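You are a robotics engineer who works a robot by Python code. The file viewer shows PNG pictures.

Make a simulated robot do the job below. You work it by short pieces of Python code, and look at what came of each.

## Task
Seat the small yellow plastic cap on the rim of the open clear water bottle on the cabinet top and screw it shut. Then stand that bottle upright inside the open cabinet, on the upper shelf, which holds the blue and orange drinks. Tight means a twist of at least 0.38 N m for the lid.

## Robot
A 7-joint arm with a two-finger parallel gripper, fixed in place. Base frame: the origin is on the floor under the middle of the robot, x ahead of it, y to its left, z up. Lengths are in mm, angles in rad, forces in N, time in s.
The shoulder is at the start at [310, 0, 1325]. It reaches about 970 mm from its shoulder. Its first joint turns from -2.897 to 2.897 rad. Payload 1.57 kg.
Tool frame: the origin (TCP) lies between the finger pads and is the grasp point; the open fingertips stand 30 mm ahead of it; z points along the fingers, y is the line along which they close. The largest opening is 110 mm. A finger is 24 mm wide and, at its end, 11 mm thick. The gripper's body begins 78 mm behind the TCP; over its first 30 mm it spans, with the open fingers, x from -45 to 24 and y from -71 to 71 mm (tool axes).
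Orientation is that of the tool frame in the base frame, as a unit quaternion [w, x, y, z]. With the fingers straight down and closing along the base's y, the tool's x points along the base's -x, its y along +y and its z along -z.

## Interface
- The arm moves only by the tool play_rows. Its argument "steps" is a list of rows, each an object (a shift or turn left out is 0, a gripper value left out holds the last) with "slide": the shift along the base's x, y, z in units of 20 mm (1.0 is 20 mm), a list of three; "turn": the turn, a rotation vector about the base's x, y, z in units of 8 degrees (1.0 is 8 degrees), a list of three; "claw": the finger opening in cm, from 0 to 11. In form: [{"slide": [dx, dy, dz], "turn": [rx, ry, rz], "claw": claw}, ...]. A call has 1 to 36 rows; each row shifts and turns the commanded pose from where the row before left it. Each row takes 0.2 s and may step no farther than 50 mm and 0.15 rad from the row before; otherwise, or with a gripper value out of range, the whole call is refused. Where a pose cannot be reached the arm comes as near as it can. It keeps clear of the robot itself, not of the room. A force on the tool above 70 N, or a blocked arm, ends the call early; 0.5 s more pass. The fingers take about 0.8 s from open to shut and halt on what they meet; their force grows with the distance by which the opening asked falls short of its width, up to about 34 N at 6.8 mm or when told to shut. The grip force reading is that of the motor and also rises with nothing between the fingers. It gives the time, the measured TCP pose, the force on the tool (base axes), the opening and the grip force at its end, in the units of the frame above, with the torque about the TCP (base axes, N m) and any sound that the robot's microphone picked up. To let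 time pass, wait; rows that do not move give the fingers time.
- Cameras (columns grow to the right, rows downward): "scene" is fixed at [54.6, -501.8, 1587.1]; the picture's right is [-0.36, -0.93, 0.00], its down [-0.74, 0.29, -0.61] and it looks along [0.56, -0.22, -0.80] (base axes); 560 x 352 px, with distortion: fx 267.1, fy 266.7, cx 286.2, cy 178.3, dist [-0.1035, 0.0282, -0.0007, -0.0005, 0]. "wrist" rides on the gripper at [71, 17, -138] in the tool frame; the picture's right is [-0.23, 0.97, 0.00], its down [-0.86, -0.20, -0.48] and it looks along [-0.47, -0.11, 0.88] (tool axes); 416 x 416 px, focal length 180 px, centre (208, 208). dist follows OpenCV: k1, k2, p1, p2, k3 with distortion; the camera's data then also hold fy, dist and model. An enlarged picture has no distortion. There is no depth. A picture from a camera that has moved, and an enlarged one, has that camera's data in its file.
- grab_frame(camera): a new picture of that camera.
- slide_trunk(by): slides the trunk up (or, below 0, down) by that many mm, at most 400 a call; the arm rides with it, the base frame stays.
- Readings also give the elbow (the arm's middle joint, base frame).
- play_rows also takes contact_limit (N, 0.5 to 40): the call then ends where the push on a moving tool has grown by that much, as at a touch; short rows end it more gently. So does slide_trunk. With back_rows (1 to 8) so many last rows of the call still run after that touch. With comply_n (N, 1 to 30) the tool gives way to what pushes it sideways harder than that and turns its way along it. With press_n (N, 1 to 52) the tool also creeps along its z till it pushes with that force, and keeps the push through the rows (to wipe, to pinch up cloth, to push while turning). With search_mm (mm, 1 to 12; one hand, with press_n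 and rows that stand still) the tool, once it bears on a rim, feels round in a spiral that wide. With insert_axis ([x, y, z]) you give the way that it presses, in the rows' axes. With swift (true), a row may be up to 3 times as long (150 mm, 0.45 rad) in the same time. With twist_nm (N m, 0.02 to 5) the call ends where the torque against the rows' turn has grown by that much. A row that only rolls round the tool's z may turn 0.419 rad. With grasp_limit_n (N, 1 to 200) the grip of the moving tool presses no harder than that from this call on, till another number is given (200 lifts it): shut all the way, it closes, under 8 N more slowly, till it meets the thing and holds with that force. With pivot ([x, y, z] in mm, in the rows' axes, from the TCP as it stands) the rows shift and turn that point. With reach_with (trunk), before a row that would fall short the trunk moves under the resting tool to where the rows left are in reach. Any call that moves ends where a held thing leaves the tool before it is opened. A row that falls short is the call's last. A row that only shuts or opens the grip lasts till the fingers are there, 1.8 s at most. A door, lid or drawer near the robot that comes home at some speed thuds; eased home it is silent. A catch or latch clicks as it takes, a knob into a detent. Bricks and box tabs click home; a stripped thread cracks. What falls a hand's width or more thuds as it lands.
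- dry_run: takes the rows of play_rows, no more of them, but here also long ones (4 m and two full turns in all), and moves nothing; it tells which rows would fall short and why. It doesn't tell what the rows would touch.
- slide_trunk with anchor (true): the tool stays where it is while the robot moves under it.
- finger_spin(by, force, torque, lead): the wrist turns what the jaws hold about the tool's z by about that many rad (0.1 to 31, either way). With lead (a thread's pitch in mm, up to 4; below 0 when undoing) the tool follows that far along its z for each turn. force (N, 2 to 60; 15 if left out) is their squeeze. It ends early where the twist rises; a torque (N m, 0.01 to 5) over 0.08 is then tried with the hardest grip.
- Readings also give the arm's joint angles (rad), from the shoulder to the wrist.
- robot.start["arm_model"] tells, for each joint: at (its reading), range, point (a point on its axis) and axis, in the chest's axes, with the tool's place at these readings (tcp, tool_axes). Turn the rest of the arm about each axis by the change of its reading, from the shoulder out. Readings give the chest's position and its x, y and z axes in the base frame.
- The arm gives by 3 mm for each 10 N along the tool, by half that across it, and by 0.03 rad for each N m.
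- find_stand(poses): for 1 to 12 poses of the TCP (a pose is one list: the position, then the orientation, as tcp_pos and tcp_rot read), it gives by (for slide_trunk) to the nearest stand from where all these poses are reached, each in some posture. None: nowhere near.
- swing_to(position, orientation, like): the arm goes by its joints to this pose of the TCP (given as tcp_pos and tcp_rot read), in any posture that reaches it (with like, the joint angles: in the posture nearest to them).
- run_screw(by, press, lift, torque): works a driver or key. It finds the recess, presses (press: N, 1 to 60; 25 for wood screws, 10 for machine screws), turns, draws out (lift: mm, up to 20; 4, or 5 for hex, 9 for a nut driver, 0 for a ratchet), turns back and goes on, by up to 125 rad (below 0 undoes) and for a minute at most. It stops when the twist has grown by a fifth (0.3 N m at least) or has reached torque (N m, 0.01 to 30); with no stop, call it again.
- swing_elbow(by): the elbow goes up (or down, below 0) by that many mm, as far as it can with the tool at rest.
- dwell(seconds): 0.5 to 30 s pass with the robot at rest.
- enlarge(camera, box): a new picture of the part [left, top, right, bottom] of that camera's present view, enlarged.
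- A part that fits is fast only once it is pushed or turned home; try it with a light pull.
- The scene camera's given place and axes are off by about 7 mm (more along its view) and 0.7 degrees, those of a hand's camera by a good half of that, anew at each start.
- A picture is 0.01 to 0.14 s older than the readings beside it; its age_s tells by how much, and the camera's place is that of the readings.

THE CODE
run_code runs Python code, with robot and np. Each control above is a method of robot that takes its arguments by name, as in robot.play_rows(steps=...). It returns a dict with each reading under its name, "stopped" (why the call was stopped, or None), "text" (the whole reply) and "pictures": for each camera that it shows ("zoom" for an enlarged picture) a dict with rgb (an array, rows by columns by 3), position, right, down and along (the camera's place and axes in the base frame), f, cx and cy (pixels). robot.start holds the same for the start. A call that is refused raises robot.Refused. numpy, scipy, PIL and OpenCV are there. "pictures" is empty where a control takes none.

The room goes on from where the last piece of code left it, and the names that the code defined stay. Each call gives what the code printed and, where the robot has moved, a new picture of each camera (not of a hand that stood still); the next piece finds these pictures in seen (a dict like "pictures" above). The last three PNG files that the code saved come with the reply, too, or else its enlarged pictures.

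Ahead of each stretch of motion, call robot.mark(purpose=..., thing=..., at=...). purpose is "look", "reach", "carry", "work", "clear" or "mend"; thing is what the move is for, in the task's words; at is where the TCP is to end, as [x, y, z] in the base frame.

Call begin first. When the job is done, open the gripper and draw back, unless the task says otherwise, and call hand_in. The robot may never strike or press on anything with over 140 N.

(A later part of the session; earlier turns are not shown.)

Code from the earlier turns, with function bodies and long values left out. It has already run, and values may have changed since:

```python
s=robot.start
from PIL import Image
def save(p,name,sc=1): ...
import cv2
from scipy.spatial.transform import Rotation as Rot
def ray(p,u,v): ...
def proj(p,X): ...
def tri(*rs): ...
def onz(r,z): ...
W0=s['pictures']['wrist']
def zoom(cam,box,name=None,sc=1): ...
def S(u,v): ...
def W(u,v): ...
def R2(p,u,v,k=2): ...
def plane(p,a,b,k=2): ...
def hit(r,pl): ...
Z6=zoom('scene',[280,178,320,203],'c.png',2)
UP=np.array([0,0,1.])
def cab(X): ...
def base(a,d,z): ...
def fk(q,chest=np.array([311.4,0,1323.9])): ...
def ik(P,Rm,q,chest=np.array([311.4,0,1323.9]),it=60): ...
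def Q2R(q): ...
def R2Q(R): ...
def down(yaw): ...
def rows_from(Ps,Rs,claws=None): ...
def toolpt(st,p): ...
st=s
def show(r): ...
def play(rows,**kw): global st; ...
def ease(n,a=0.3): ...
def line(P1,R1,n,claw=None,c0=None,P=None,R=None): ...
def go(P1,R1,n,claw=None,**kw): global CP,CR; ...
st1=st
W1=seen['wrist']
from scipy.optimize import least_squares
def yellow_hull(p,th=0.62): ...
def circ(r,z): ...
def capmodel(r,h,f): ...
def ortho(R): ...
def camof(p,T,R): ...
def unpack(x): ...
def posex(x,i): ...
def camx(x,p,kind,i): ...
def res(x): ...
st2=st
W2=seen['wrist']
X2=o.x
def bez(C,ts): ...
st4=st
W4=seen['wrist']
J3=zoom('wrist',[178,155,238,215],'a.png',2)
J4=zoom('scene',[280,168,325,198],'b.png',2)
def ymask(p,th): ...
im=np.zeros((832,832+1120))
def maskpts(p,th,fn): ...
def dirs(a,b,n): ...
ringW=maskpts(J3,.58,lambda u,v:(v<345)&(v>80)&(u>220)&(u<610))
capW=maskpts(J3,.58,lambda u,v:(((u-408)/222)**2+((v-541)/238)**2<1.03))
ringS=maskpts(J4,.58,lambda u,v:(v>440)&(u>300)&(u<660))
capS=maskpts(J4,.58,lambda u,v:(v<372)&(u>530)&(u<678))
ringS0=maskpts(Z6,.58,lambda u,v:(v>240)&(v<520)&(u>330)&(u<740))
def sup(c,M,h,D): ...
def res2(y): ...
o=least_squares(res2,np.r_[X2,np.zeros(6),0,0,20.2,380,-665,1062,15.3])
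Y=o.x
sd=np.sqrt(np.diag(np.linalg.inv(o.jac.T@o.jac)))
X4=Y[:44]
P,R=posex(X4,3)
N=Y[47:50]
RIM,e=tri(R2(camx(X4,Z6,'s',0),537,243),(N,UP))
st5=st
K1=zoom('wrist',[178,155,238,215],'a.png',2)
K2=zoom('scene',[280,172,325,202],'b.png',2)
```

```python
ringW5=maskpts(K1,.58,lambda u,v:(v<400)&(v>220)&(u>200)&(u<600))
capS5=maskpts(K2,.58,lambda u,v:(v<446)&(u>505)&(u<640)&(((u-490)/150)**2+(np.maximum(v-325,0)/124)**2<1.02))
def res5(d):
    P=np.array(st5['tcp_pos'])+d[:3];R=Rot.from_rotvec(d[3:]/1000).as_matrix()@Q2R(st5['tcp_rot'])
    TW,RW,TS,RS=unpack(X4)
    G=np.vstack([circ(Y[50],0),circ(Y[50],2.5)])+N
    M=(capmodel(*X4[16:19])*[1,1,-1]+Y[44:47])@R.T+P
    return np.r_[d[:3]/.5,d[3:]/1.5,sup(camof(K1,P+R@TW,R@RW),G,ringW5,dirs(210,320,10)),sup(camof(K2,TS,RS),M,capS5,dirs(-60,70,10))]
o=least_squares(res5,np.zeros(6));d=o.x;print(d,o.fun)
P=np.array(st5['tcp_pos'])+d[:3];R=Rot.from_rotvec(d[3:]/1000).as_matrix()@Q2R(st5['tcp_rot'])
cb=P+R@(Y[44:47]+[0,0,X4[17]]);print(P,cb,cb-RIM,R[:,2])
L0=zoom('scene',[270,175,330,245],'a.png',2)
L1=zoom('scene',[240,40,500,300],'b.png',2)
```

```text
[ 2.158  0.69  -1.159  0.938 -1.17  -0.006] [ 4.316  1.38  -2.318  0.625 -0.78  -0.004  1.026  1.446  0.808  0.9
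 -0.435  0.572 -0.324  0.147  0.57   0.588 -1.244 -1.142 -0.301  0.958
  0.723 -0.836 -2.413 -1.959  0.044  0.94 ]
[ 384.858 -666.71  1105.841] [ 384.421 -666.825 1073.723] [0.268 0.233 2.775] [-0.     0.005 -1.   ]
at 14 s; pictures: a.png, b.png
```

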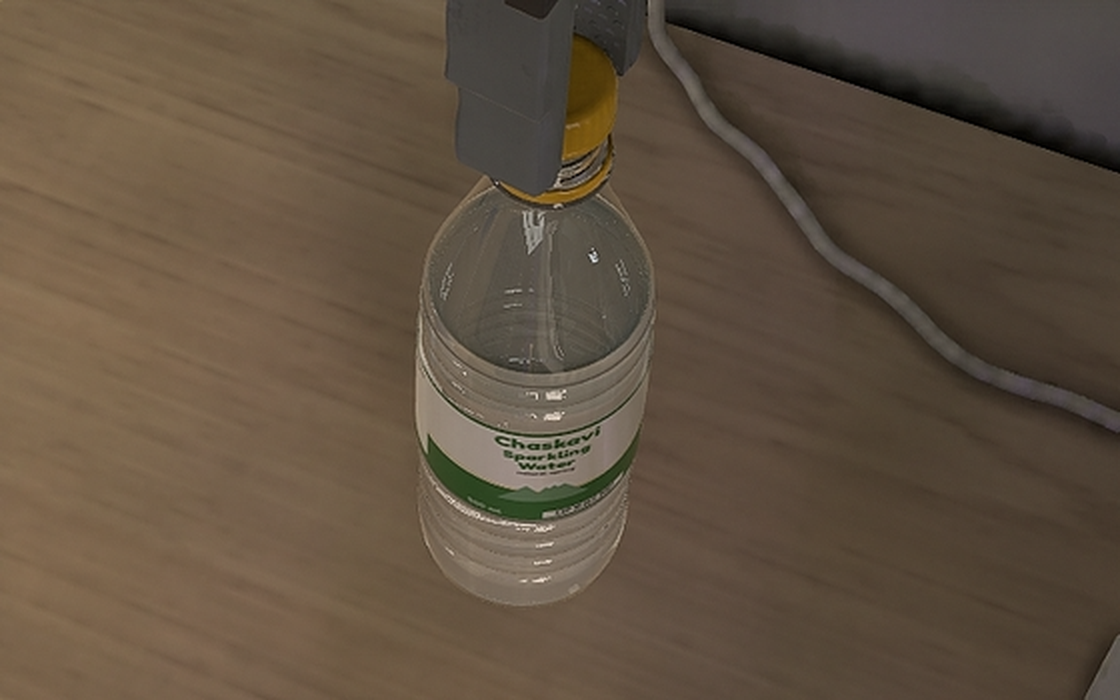

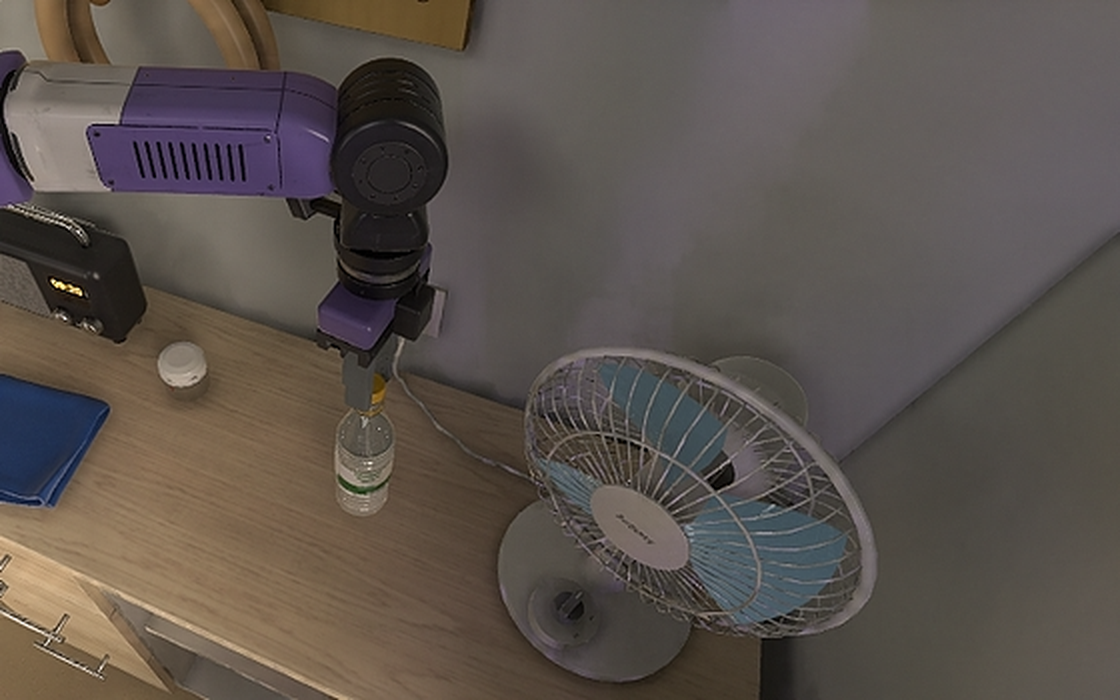

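```python
rows=[{'slide':[-0.1/20,-0.1/20,-2/20]}]*2+[{'slide':[0,0,-1.5/20]}]*7
play(rows,contact_limit=4);st6=st
K3=zoom('wrist',[178,155,238,215],'a.png',2)
K4=zoom('scene',[280,172,325,202],'b.png',2)
print(K3['position'],K1['position'])
```

```text
stopped stopped in row 9: the force on the tool changed by as much as was asked; the commanded pose now lies on the row's line, as far along as the tool got
  clock 16.4
  tcp_pos [383.7, -665.9, 1097.5]
  tcp_rot [-0.001, 0.945, 0.326, 0.0]
  force [0.1, 0.7, -0.8]
  moment [-0.06, -0.06, 0.0]
  width 30.2
  grasp_force 34.0
  joint angles [0.997, 1.637, 1.646, 0.993, 1.475, 1.545, -2.649]
  elbow [484.5, -339.1, 1349.9]
  joints allow a turn about the tool's z of [5.585, -0.349]
  trunk travel left (down, up) [-501.0, 109.0]
  chest position [311.6, -0.3, 1325.0]
  stopped in row 9 the force on the tool changed by as much as was asked; the commanded pose now lies on the row's line, as far along as the tool got
[ 450.5 -633.6 1236.7] [ 449.9 -635.4 1245.5]
at 16 s; pictures: scene, wrist, a.png, b.png
```

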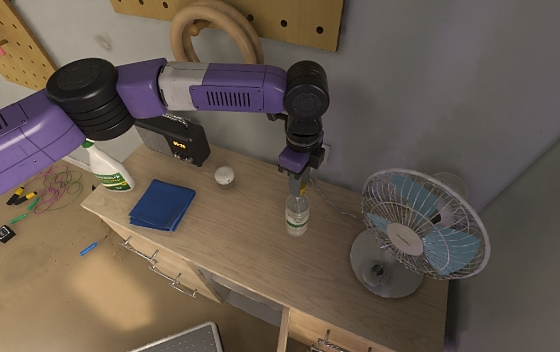

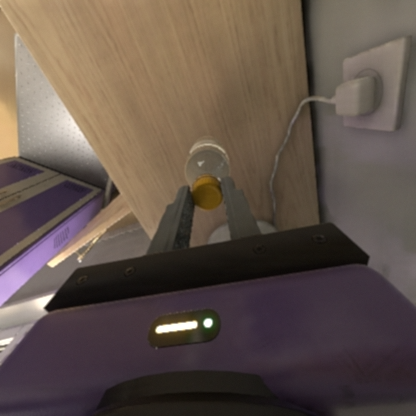

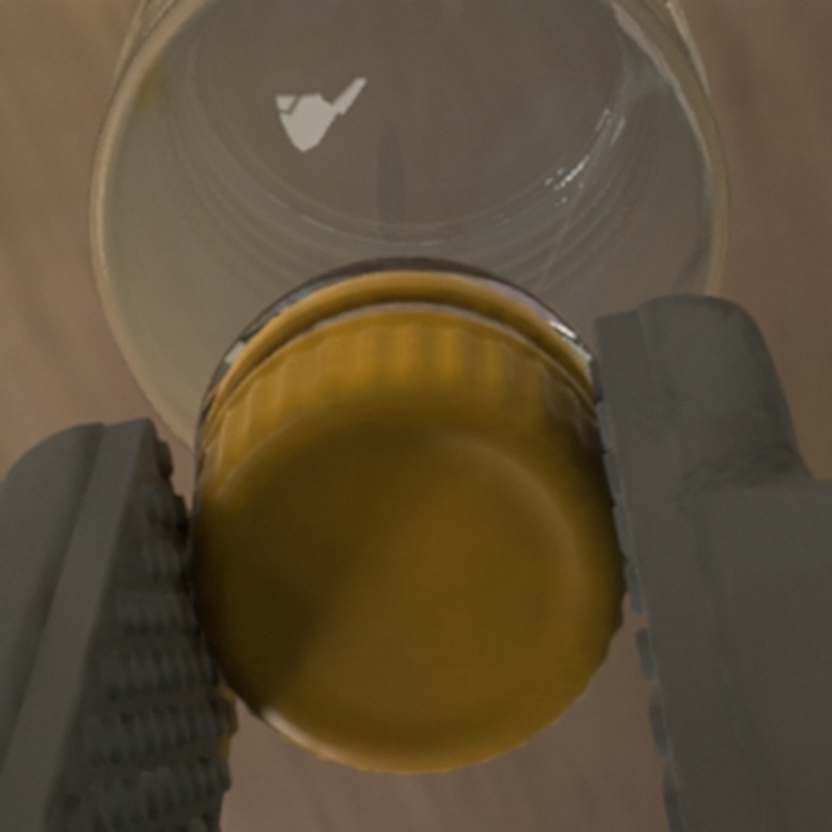

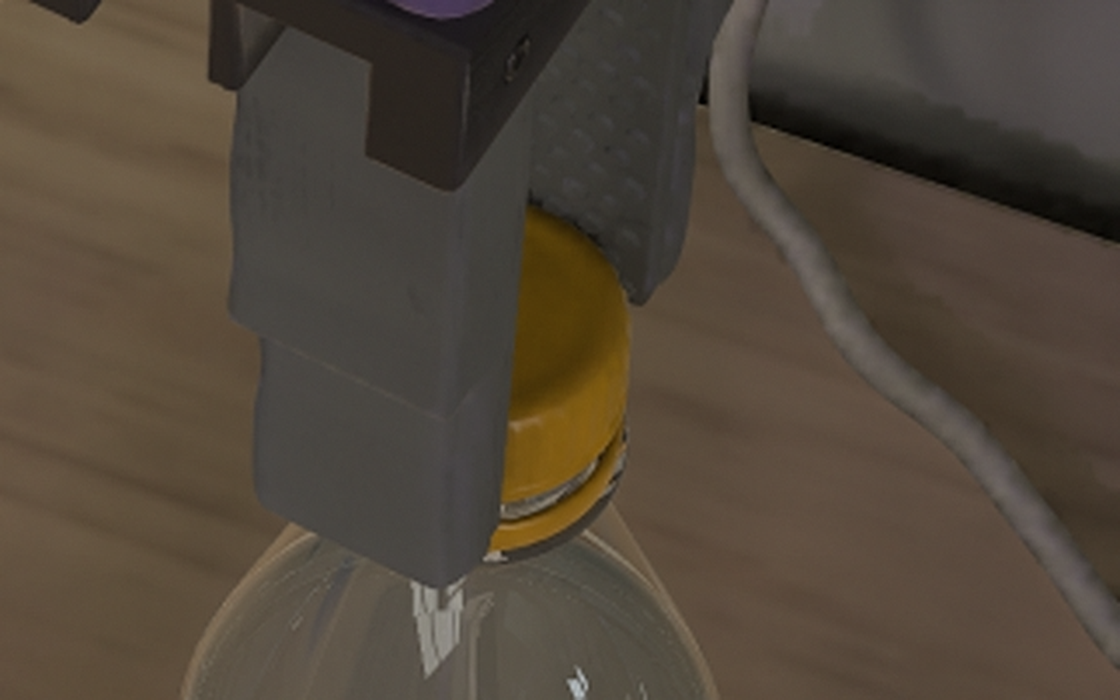

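```python
robot.mark(purpose='work',thing='yellow plastic cap',at=[384.3,-666.9,1092])
def rollrows(total,n,a=0.15): return [{'turn':[0,0,float(-np.degrees(x)/8)]} for x in np.diff(ease(n,a))*total]
play([{'slide':[0,0,0]}]*2+rollrows(5.4,22),press_n=15,twist_nm=0.3);st7=st
print(st['text'])
K5=zoom('wrist',[178,155,238,215],'a.png',2)
L2=zoom('scene',[270,175,330,245],'b.png',2)
```

```text
stopped None
  clock 22.1
  tcp_pos [383.4, -667.3, 1094.5]
  tcp_rot [0.001, 0.714, 0.7, 0.001]
  force [1.3, -0.8, 14.6]
  moment [-0.02, -0.31, 0.09]
  width 30.2
  grasp_force 34.2
  joint angles [0.995, 1.607, 1.6, 0.995, 1.527, 1.564, 2.745]
  elbow [485.7, -339.4, 1338.8]
  joints allow a turn about the tool's z of [0.175, -5.76]
  trunk travel left (down, up) [-501.0, 109.0]
  chest position [311.5, 0.4, 1325.1]
clock: 22.1
tcp_pos: [383.4, -667.3, 1094.5]
tcp_rot: [0.001, 0.714, 0.7, 0.001]
force: [1.3, -0.8, 14.6]
moment: [-0.02, -0.31, 0.09]
width: 30.2
grasp_force: 34.2
joint angles: [0.995, 1.607, 1.6, 0.995, 1.527, 1.564, 2.745]
elbow: [485.7, -339.4, 1338.8]
joints allow a turn about the tool's z of: [0.175, -5.76]
trunk travel left (down, up): [-501.0, 109.0]
chest position: [311.5, 0.4, 1325.1]
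chest axes: [[1.0, 0.0, -0.0003], [0.0, 1.0, 0.0006], [0.0003, -0.0006, 1.0]]
at 22 s; pictures: scene, wrist, a.png, b.png
```

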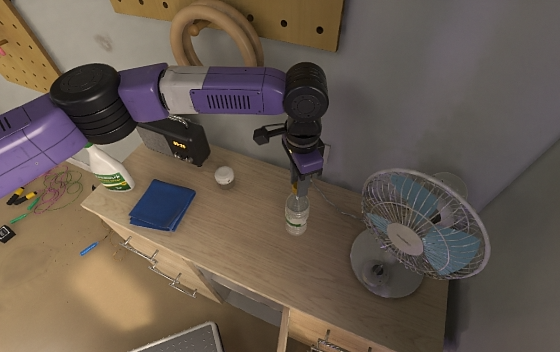

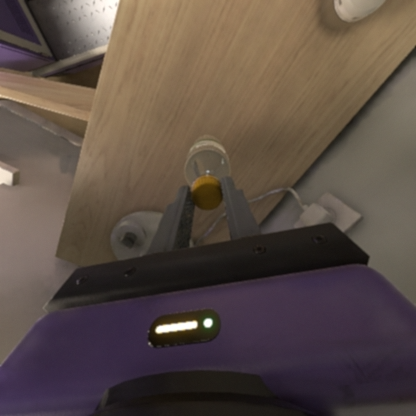

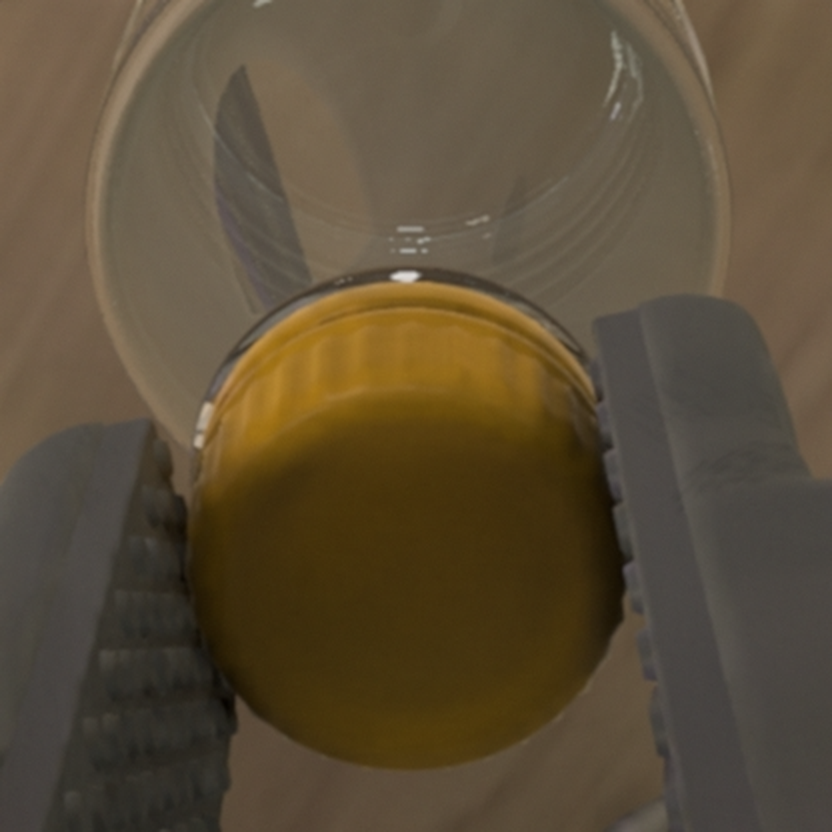

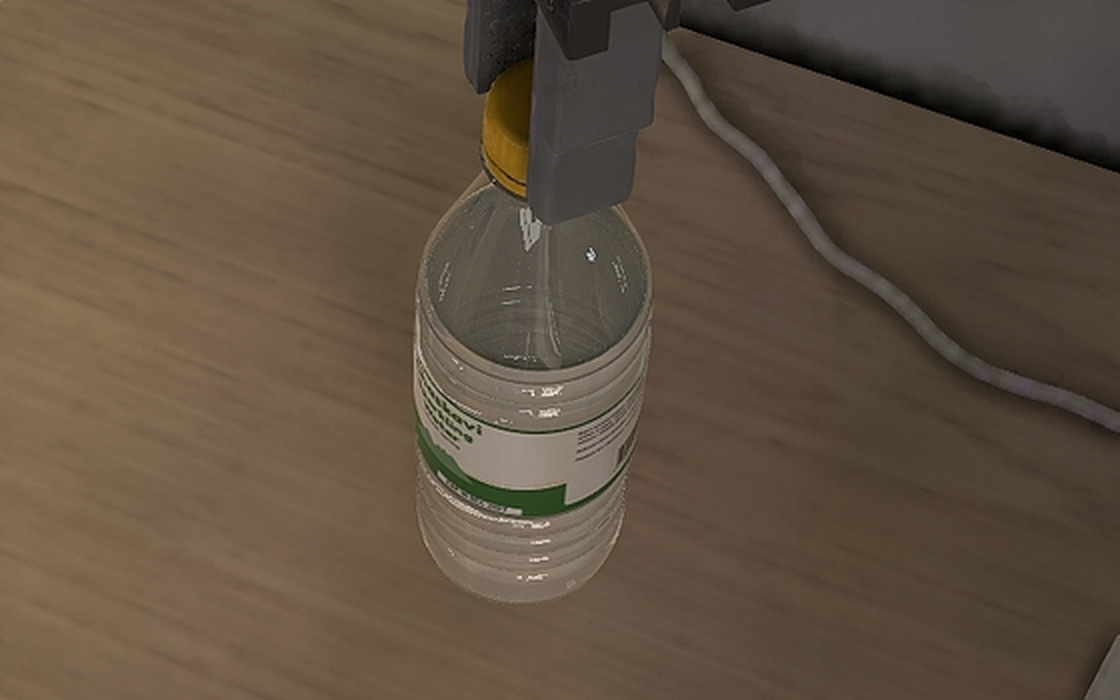

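```python
play([{'slide':[0,0,0]}]*5+rollrows(0.17,4,0.2),press_n=42,twist_nm=0.48);st8=st
K6=zoom('wrist',[178,155,238,215],'a.png',2)
L3=zoom('scene',[270,175,330,245],'b.png',2)
```

```text
stopped None
  clock 25.1
  tcp_pos [384.7, -667.2, 1092.6]
  tcp_rot [0.004, 0.769, 0.639, -0.007]
  force [2.1, 0.3, 41.6]
  moment [-0.02, -0.09, 0.34]
  width 30.3
  grasp_force 33.5
  joint angles [0.988, 1.602, 1.597, 1.0, 1.531, 1.55, 2.909]
  elbow [488.7, -339.5, 1335.2]
  joints allow a turn about the tool's z of [0.0, -5.934]
  trunk travel left (down, up) [-501.0, 109.0]
  chest position [309.6, 0.4, 1324.2]
at 25 s; pictures: scene, wrist, a.png, b.png
```

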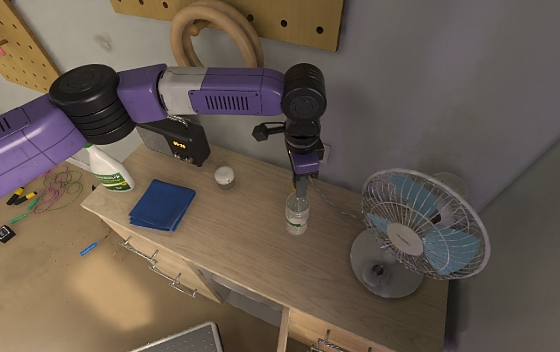

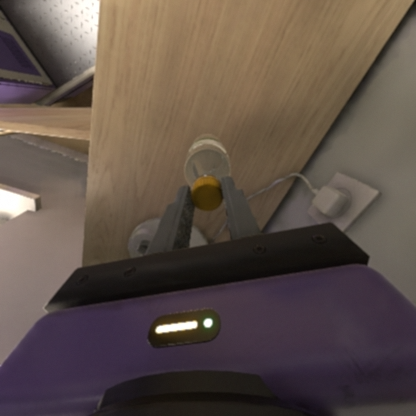

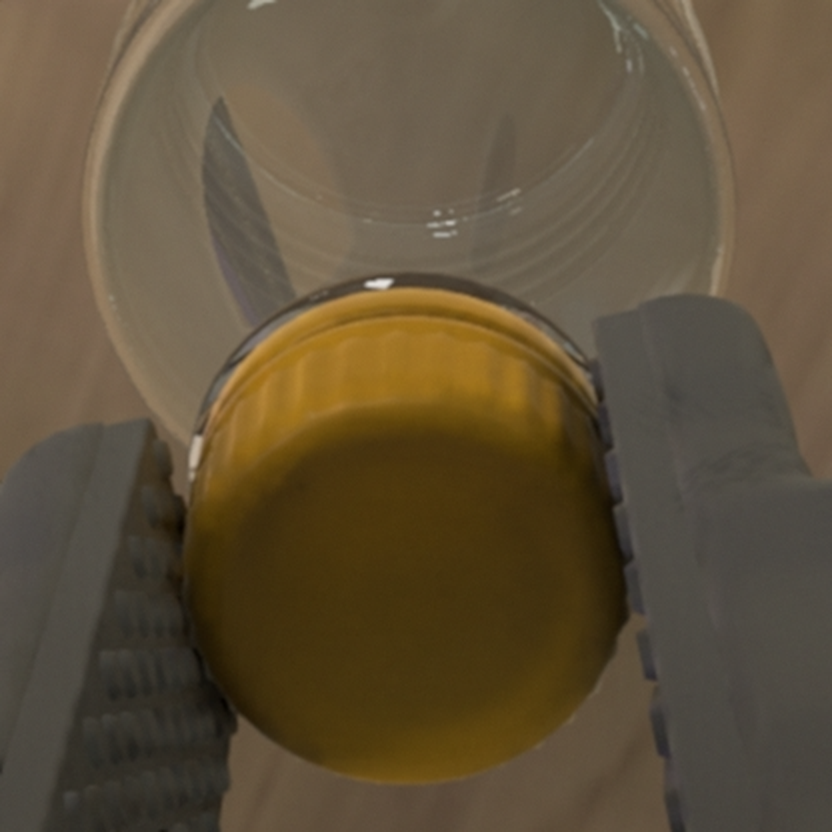

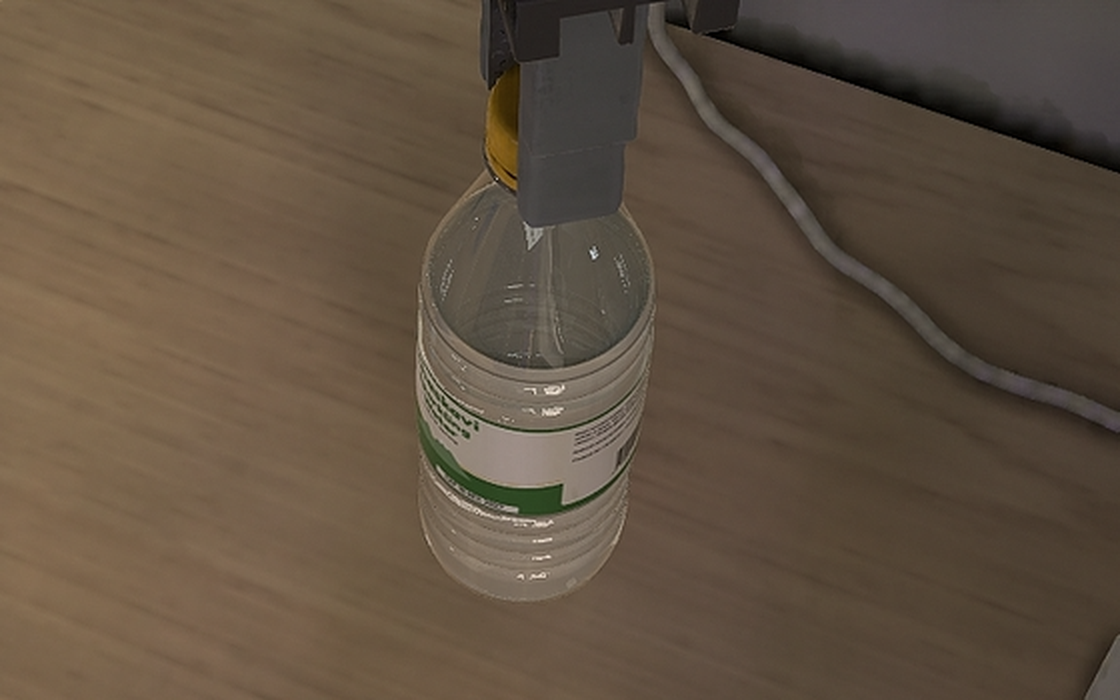

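```python
TW,RW,TS,RS=unpack(X4)
def capfit(p,cy):
    h=maskpts(p,.58,lambda u,v:(((u-408)/228)**2+((v-cy)/245)**2<1.03)&(v>480))
    c=camof(p,TW,RW)
    f=lambda cp:np.r_[sup(c,capmodel(*X4[16:19])*[1,1,-1]+cp,h,dirs(10,170,14)),(cp[:2]-Y[44:46])/.3]
    return least_squares(f,Y[44:47]).x
print(capfit(K3,541),capfit(K5,538),capfit(K6,550))
print(robot.dry_run(steps=rollrows(0.08,4,0.2))['text'])
L3z=zoom('scene',[280,205,320,240],'b.png',2)
im=np.hstack([L2['rgb'][170:320,200:340],L3['rgb'][170:320,200:340]]);Image.fromarray(im).resize((1400,750),Image.LANCZOS).save('a.png')
g=robot.grab_frame(camera='wrist');print(g['text'])
```

```text
[-0.813 -0.31  20.19 ] [-0.604 -0.315 20.261] [-0.684 -0.351 18.426]
every row is in reach
taken
at 25 s; pictures: scene, wrist, b.png, a.png
```

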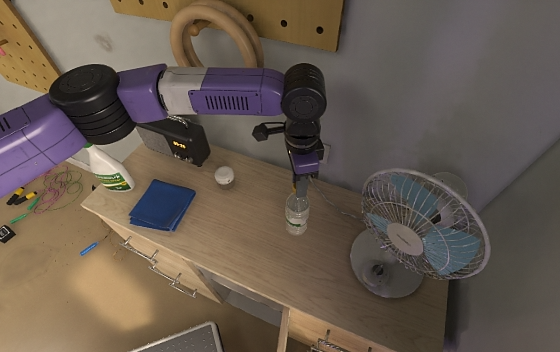

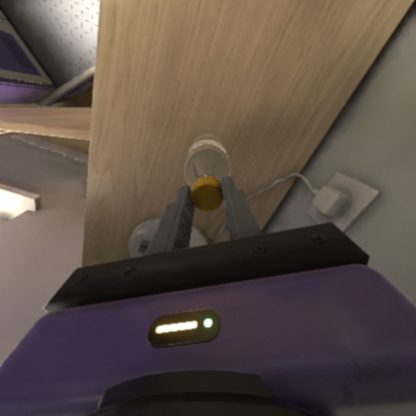

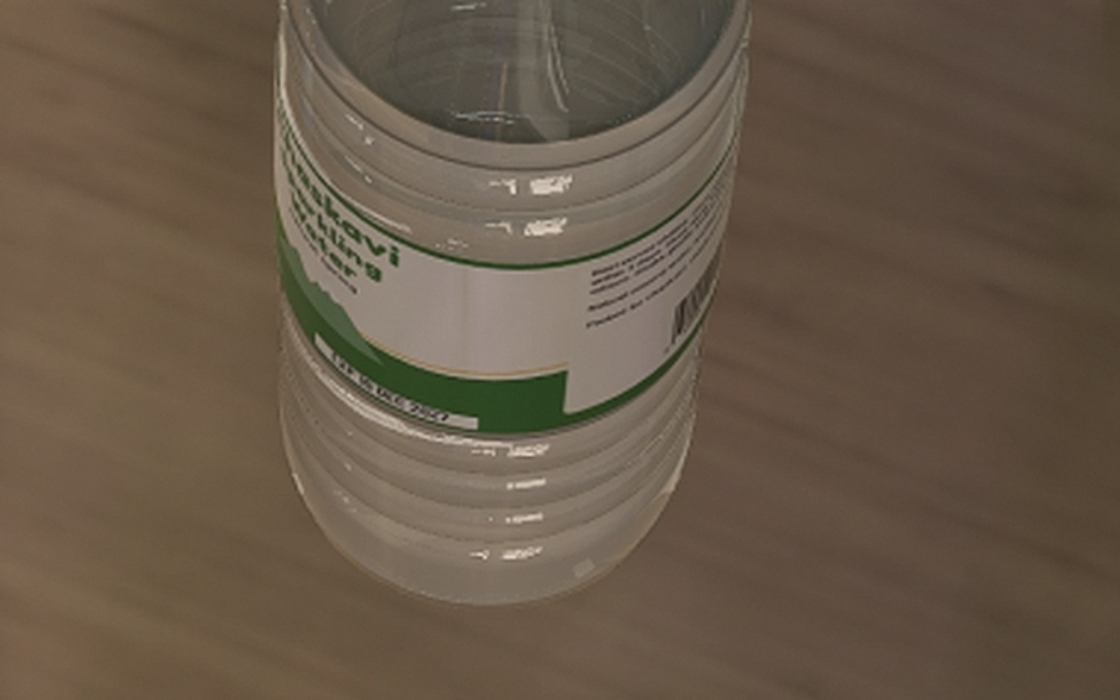

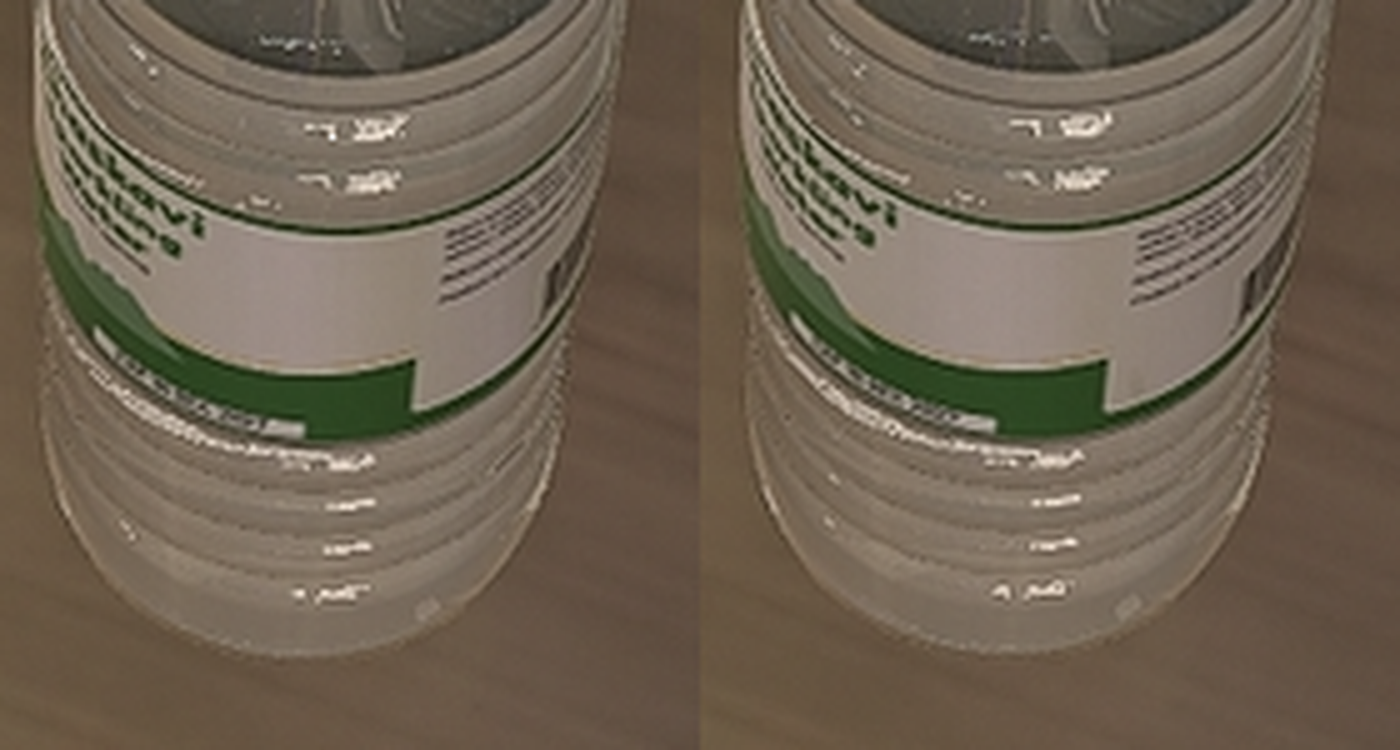

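```python
play([{'slide':[0,0,0]}]*4,press_n=1)
assert abs(st['force'][2])<5
back=[{'slide':[0,0,float(x*3/20)],'turn':[0,0,float(np.degrees(x*0.7)/8)]} for x in np.diff(ease(6,0.2))]
play([{'claw':3.8}]+back+[{'claw':0}]);st9=st
K7=zoom('wrist',[178,155,238,215],'a.png',2)
L4=zoom('scene',[270,175,330,245],'b.png',2)
L4z=zoom('scene',[280,205,320,240])
print(capfit(K7,535))
```

```text
stopped None
  clock 26.1
  tcp_pos [384.4, -667.3, 1092.7]
  tcp_rot [0.003, 0.774, 0.634, -0.005]
  force [1.6, -1.3, 0.4]
  mean force [1.21, -1.17, 12.94]
  moment [-0.28, -0.25, 0.01]
  width 30.2
  grasp_force 33.9
  joint angles [0.988, 1.606, 1.6, 1.005, 1.527, 1.555, 2.918]
  elbow [489.0, -339.4, 1336.6]
  joints allow a turn about the tool's z of [0.0, -5.934]
  trunk travel left (down, up) [-501.0, 109.0]
  chest position [310.7, -1.1, 1325.7]
  stopped None
  clock 28.6
  tcp_pos [383.3, -667.5, 1095.3]
  tcp_rot [-0.003, 0.51, 0.86, -0.002]
  force [0.0, 0.6, 0.0]
  moment [0.01, 0.04, 0.01]
  width 30.3
  grasp_force 34.3
  joint angles [0.995, 1.614, 1.609, 0.99, 1.508, 1.56, 2.225]
  elbow [485.5, -341.7, 1341.6]
  joints allow a turn about the tool's z of [0.698, -5.236]
  trunk travel left (down, up) [-500.0, 110.0]
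  chest position [310.7, -1.0, 1326.0]
[-1.36  -0.104 20.362]
at 29 s; pictures: scene, wrist, a.png, b.png
```

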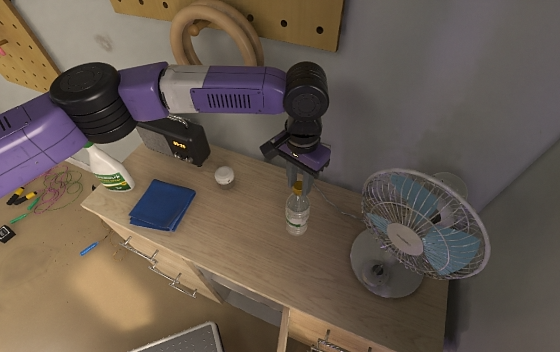

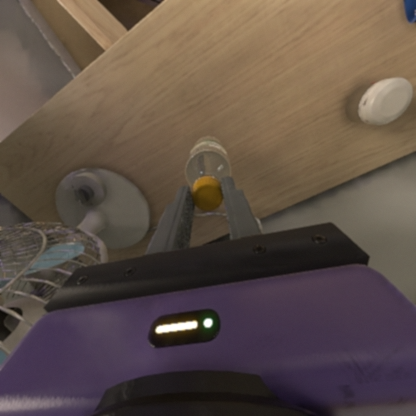

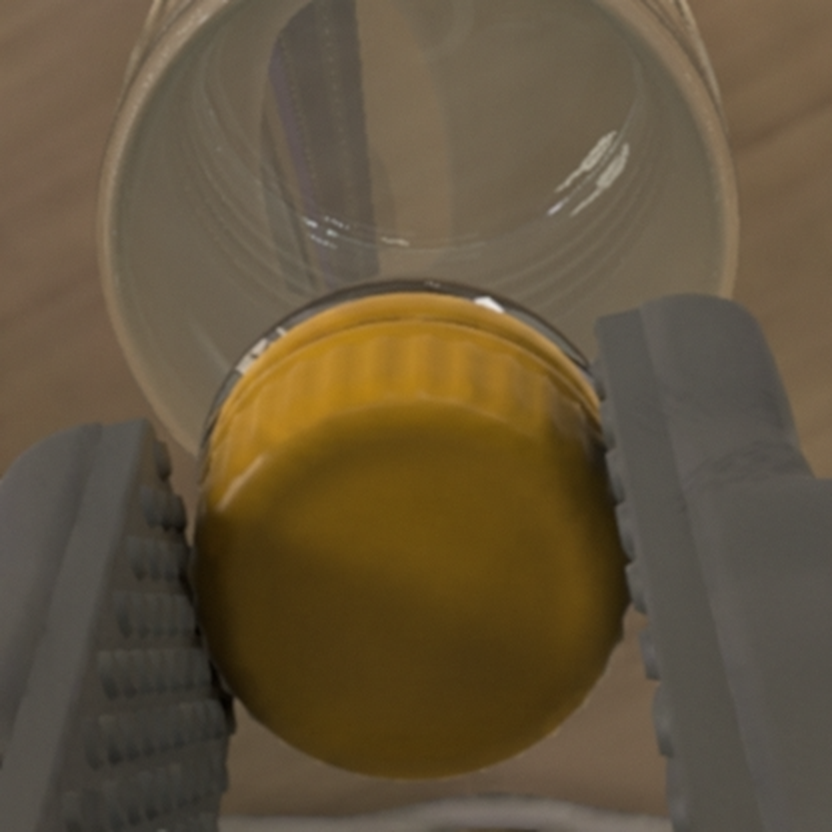

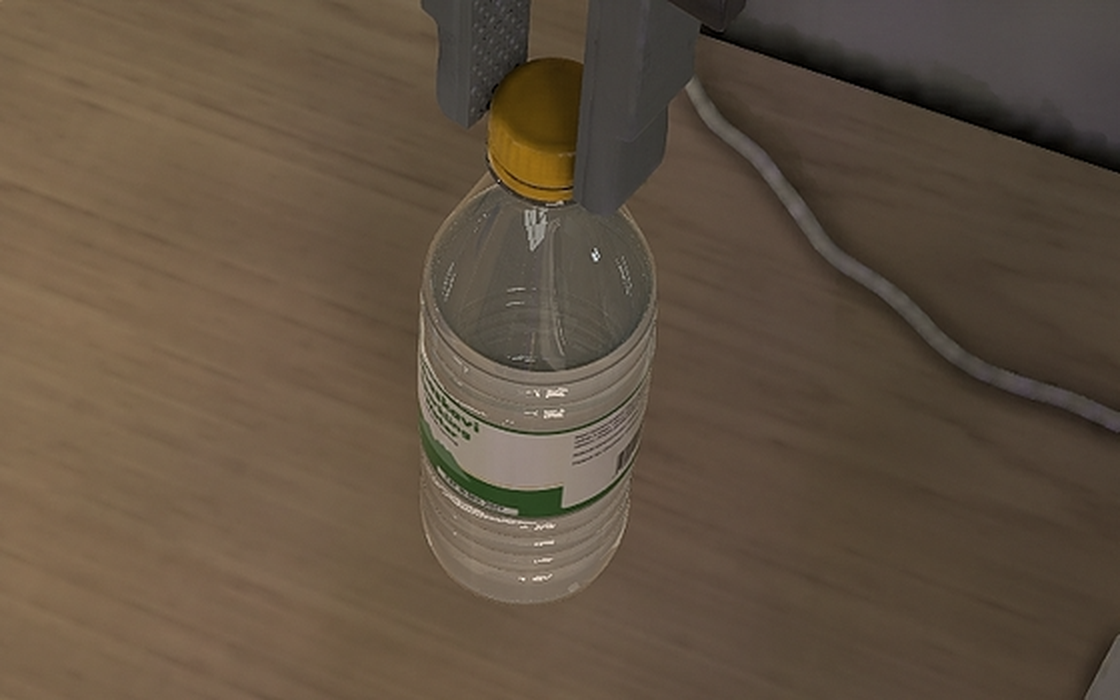

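```python
play([{'slide':[0,0,0]}]*4+rollrows(0.4,7,0.15),press_n=52,twist_nm=0.47);st10=st
K8=zoom('wrist',[178,155,238,215],'a.png',2)
L5=zoom('scene',[270,175,330,245],'b.png',2)
L5z=zoom('scene',[280,205,320,240])
print(capfit(K8,555))
im=np.hstack([L4z['rgb'][:,120:400],L5z['rgb'][:,120:400]]);Image.fromarray(im).resize((1400,875),Image.LANCZOS).save('c.png')
```

```text
stopped None
  clock 31.6
  tcp_pos [384.4, -667.6, 1075.6]
  tcp_rot [0.004, 0.665, 0.746, -0.008]
  force [2.0, 1.5, 42.2]
  moment [0.0, -0.04, 0.27]
  width 30.8
  grasp_force 33.8
  joint angles [0.988, 1.585, 1.62, 1.004, 1.534, 1.518, 2.606]
  elbow [488.4, -341.6, 1331.0]
  joints allow a turn about the tool's z of [0.349, -5.585]
  trunk travel left (down, up) [-500.0, 110.0]
  chest position [309.9, 1.3, 1325.1]
[-1.083 -0.242 16.474]
at 32 s; pictures: scene, wrist, a.png, b.png, c.png
```

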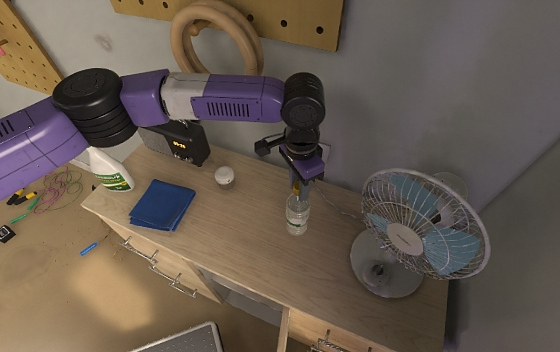

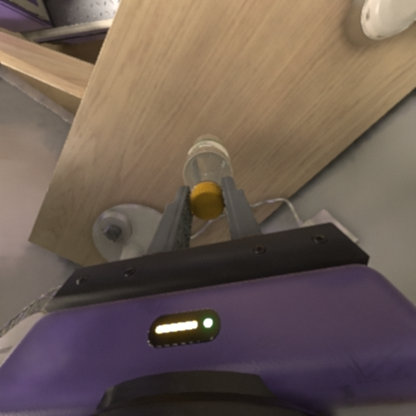

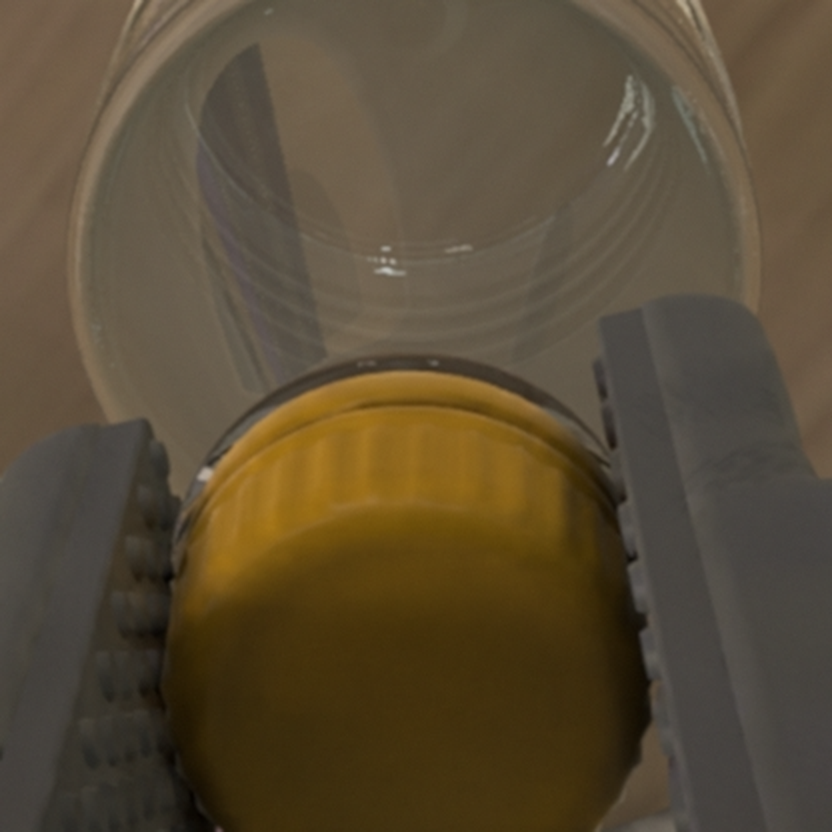

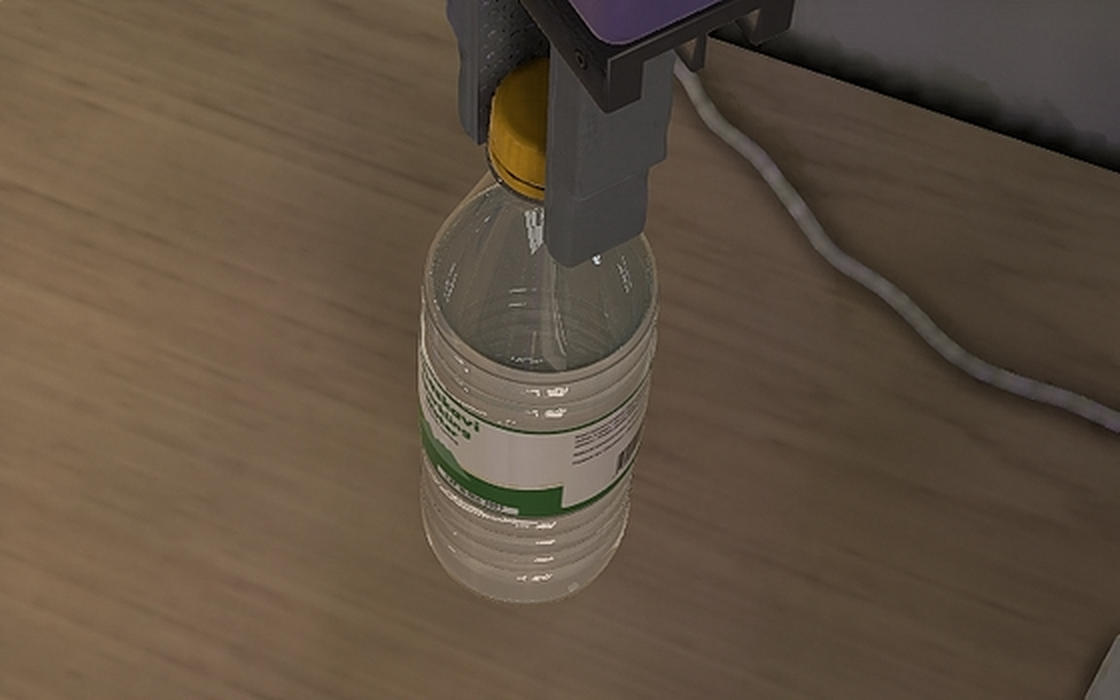

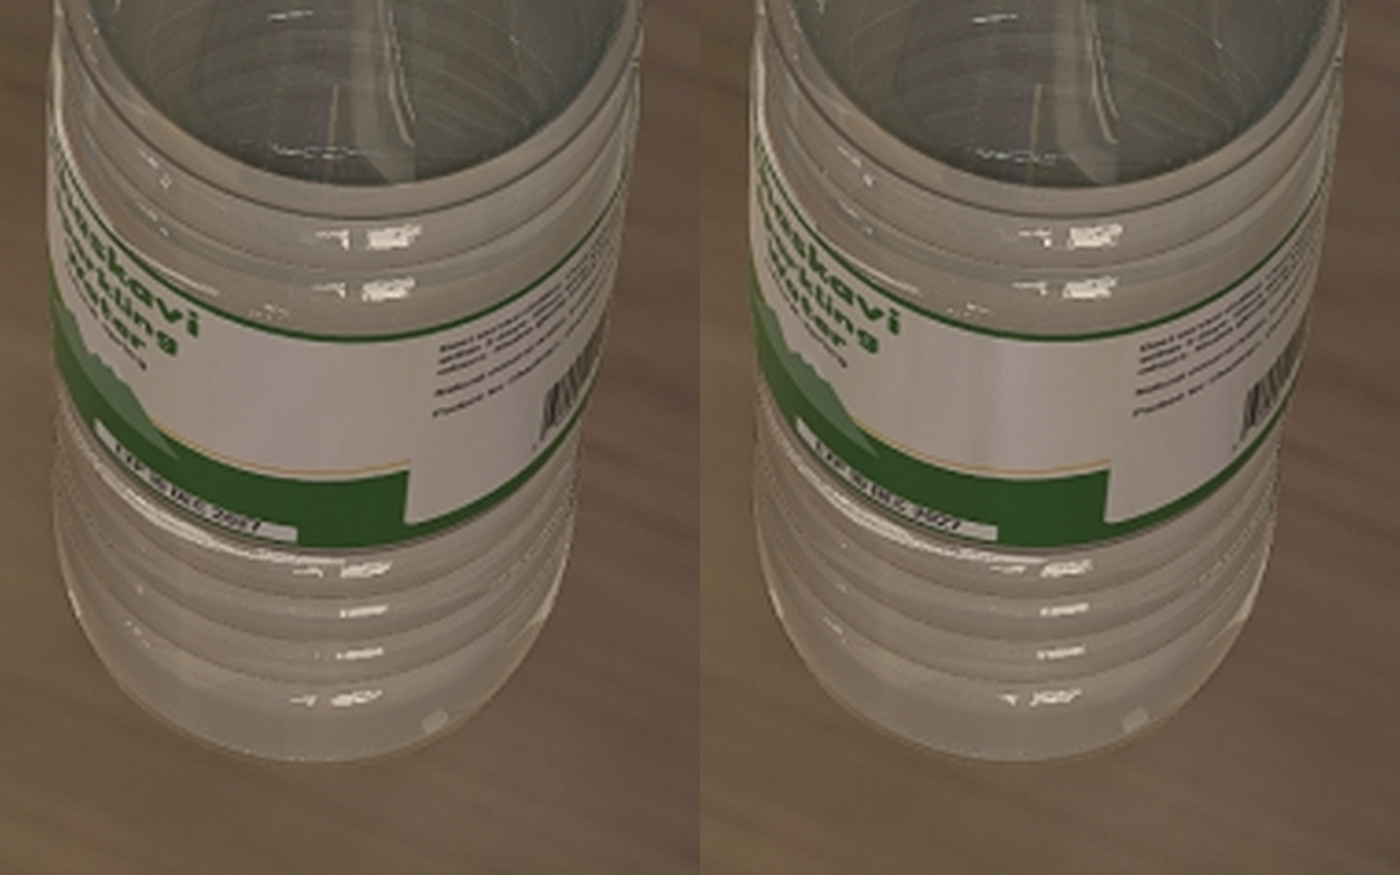

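```python
robot.mark(purpose='mend',thing='yellow plastic cap',at=[384,-668,1108])
play([{'slide':[0,0,0]}]*4,press_n=1)
assert abs(st['force'][2])<6
dz=1108.5-st['tcp_pos'][2]
up=[{'slide':[float(x*0.2/20),float(-x*0.7/20),float(x*dz/20)],'turn':[0,0,float(np.degrees(x*0.4)/8)]} for x in np.diff(ease(5,0.25))]
play([{'claw':3.9}]+up+[{'claw':2.35}]);st11=st
K9=zoom('wrist',[178,155,238,215],'a.png',2)
L6=zoom('scene',[280,172,325,202],'b.png',2)
L6z=zoom('scene',[280,205,320,240])
```

```text
stopped None
  clock 32.6
  tcp_pos [384.3, -667.2, 1075.7]
  tcp_rot [0.002, 0.669, 0.744, -0.007]
  force [0.6, -1.7, 1.2]
  mean force [0.56, -0.7, 13.94]
  moment [-0.27, -0.06, -0.01]
  width 30.6
  grasp_force 33.9
  joint angles [0.984, 1.59, 1.621, 1.014, 1.531, 1.522, 2.609]
  elbow [491.3, -337.9, 1330.1]
  joints allow a turn about the tool's z of [0.349, -5.585]
  trunk travel left (down, up) [-500.0, 110.0]
  chest position [311.1, -1.7, 1324.9]
  stopped None
  clock 35.0
  tcp_pos [383.7, -668.3, 1108.0]
  tcp_rot [0.0, 0.507, 0.862, -0.002]
  force [0.1, -0.9, -0.1]
  moment [-0.04, 0.03, -0.01]
  width 23.5
  grasp_force 0.1
  joint angles [0.995, 1.635, 1.609, 0.991, 1.497, 1.569, 2.22]
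  elbow [485.3, -338.1, 1348.9]
  joints allow a turn about the tool's z of [0.698, -5.236]
  trunk travel left (down, up) [-500.0, 110.0]
  chest position [311.1, -1.6, 1325.1]
at 35 s; pictures: scene, wrist, a.png, b.png
```

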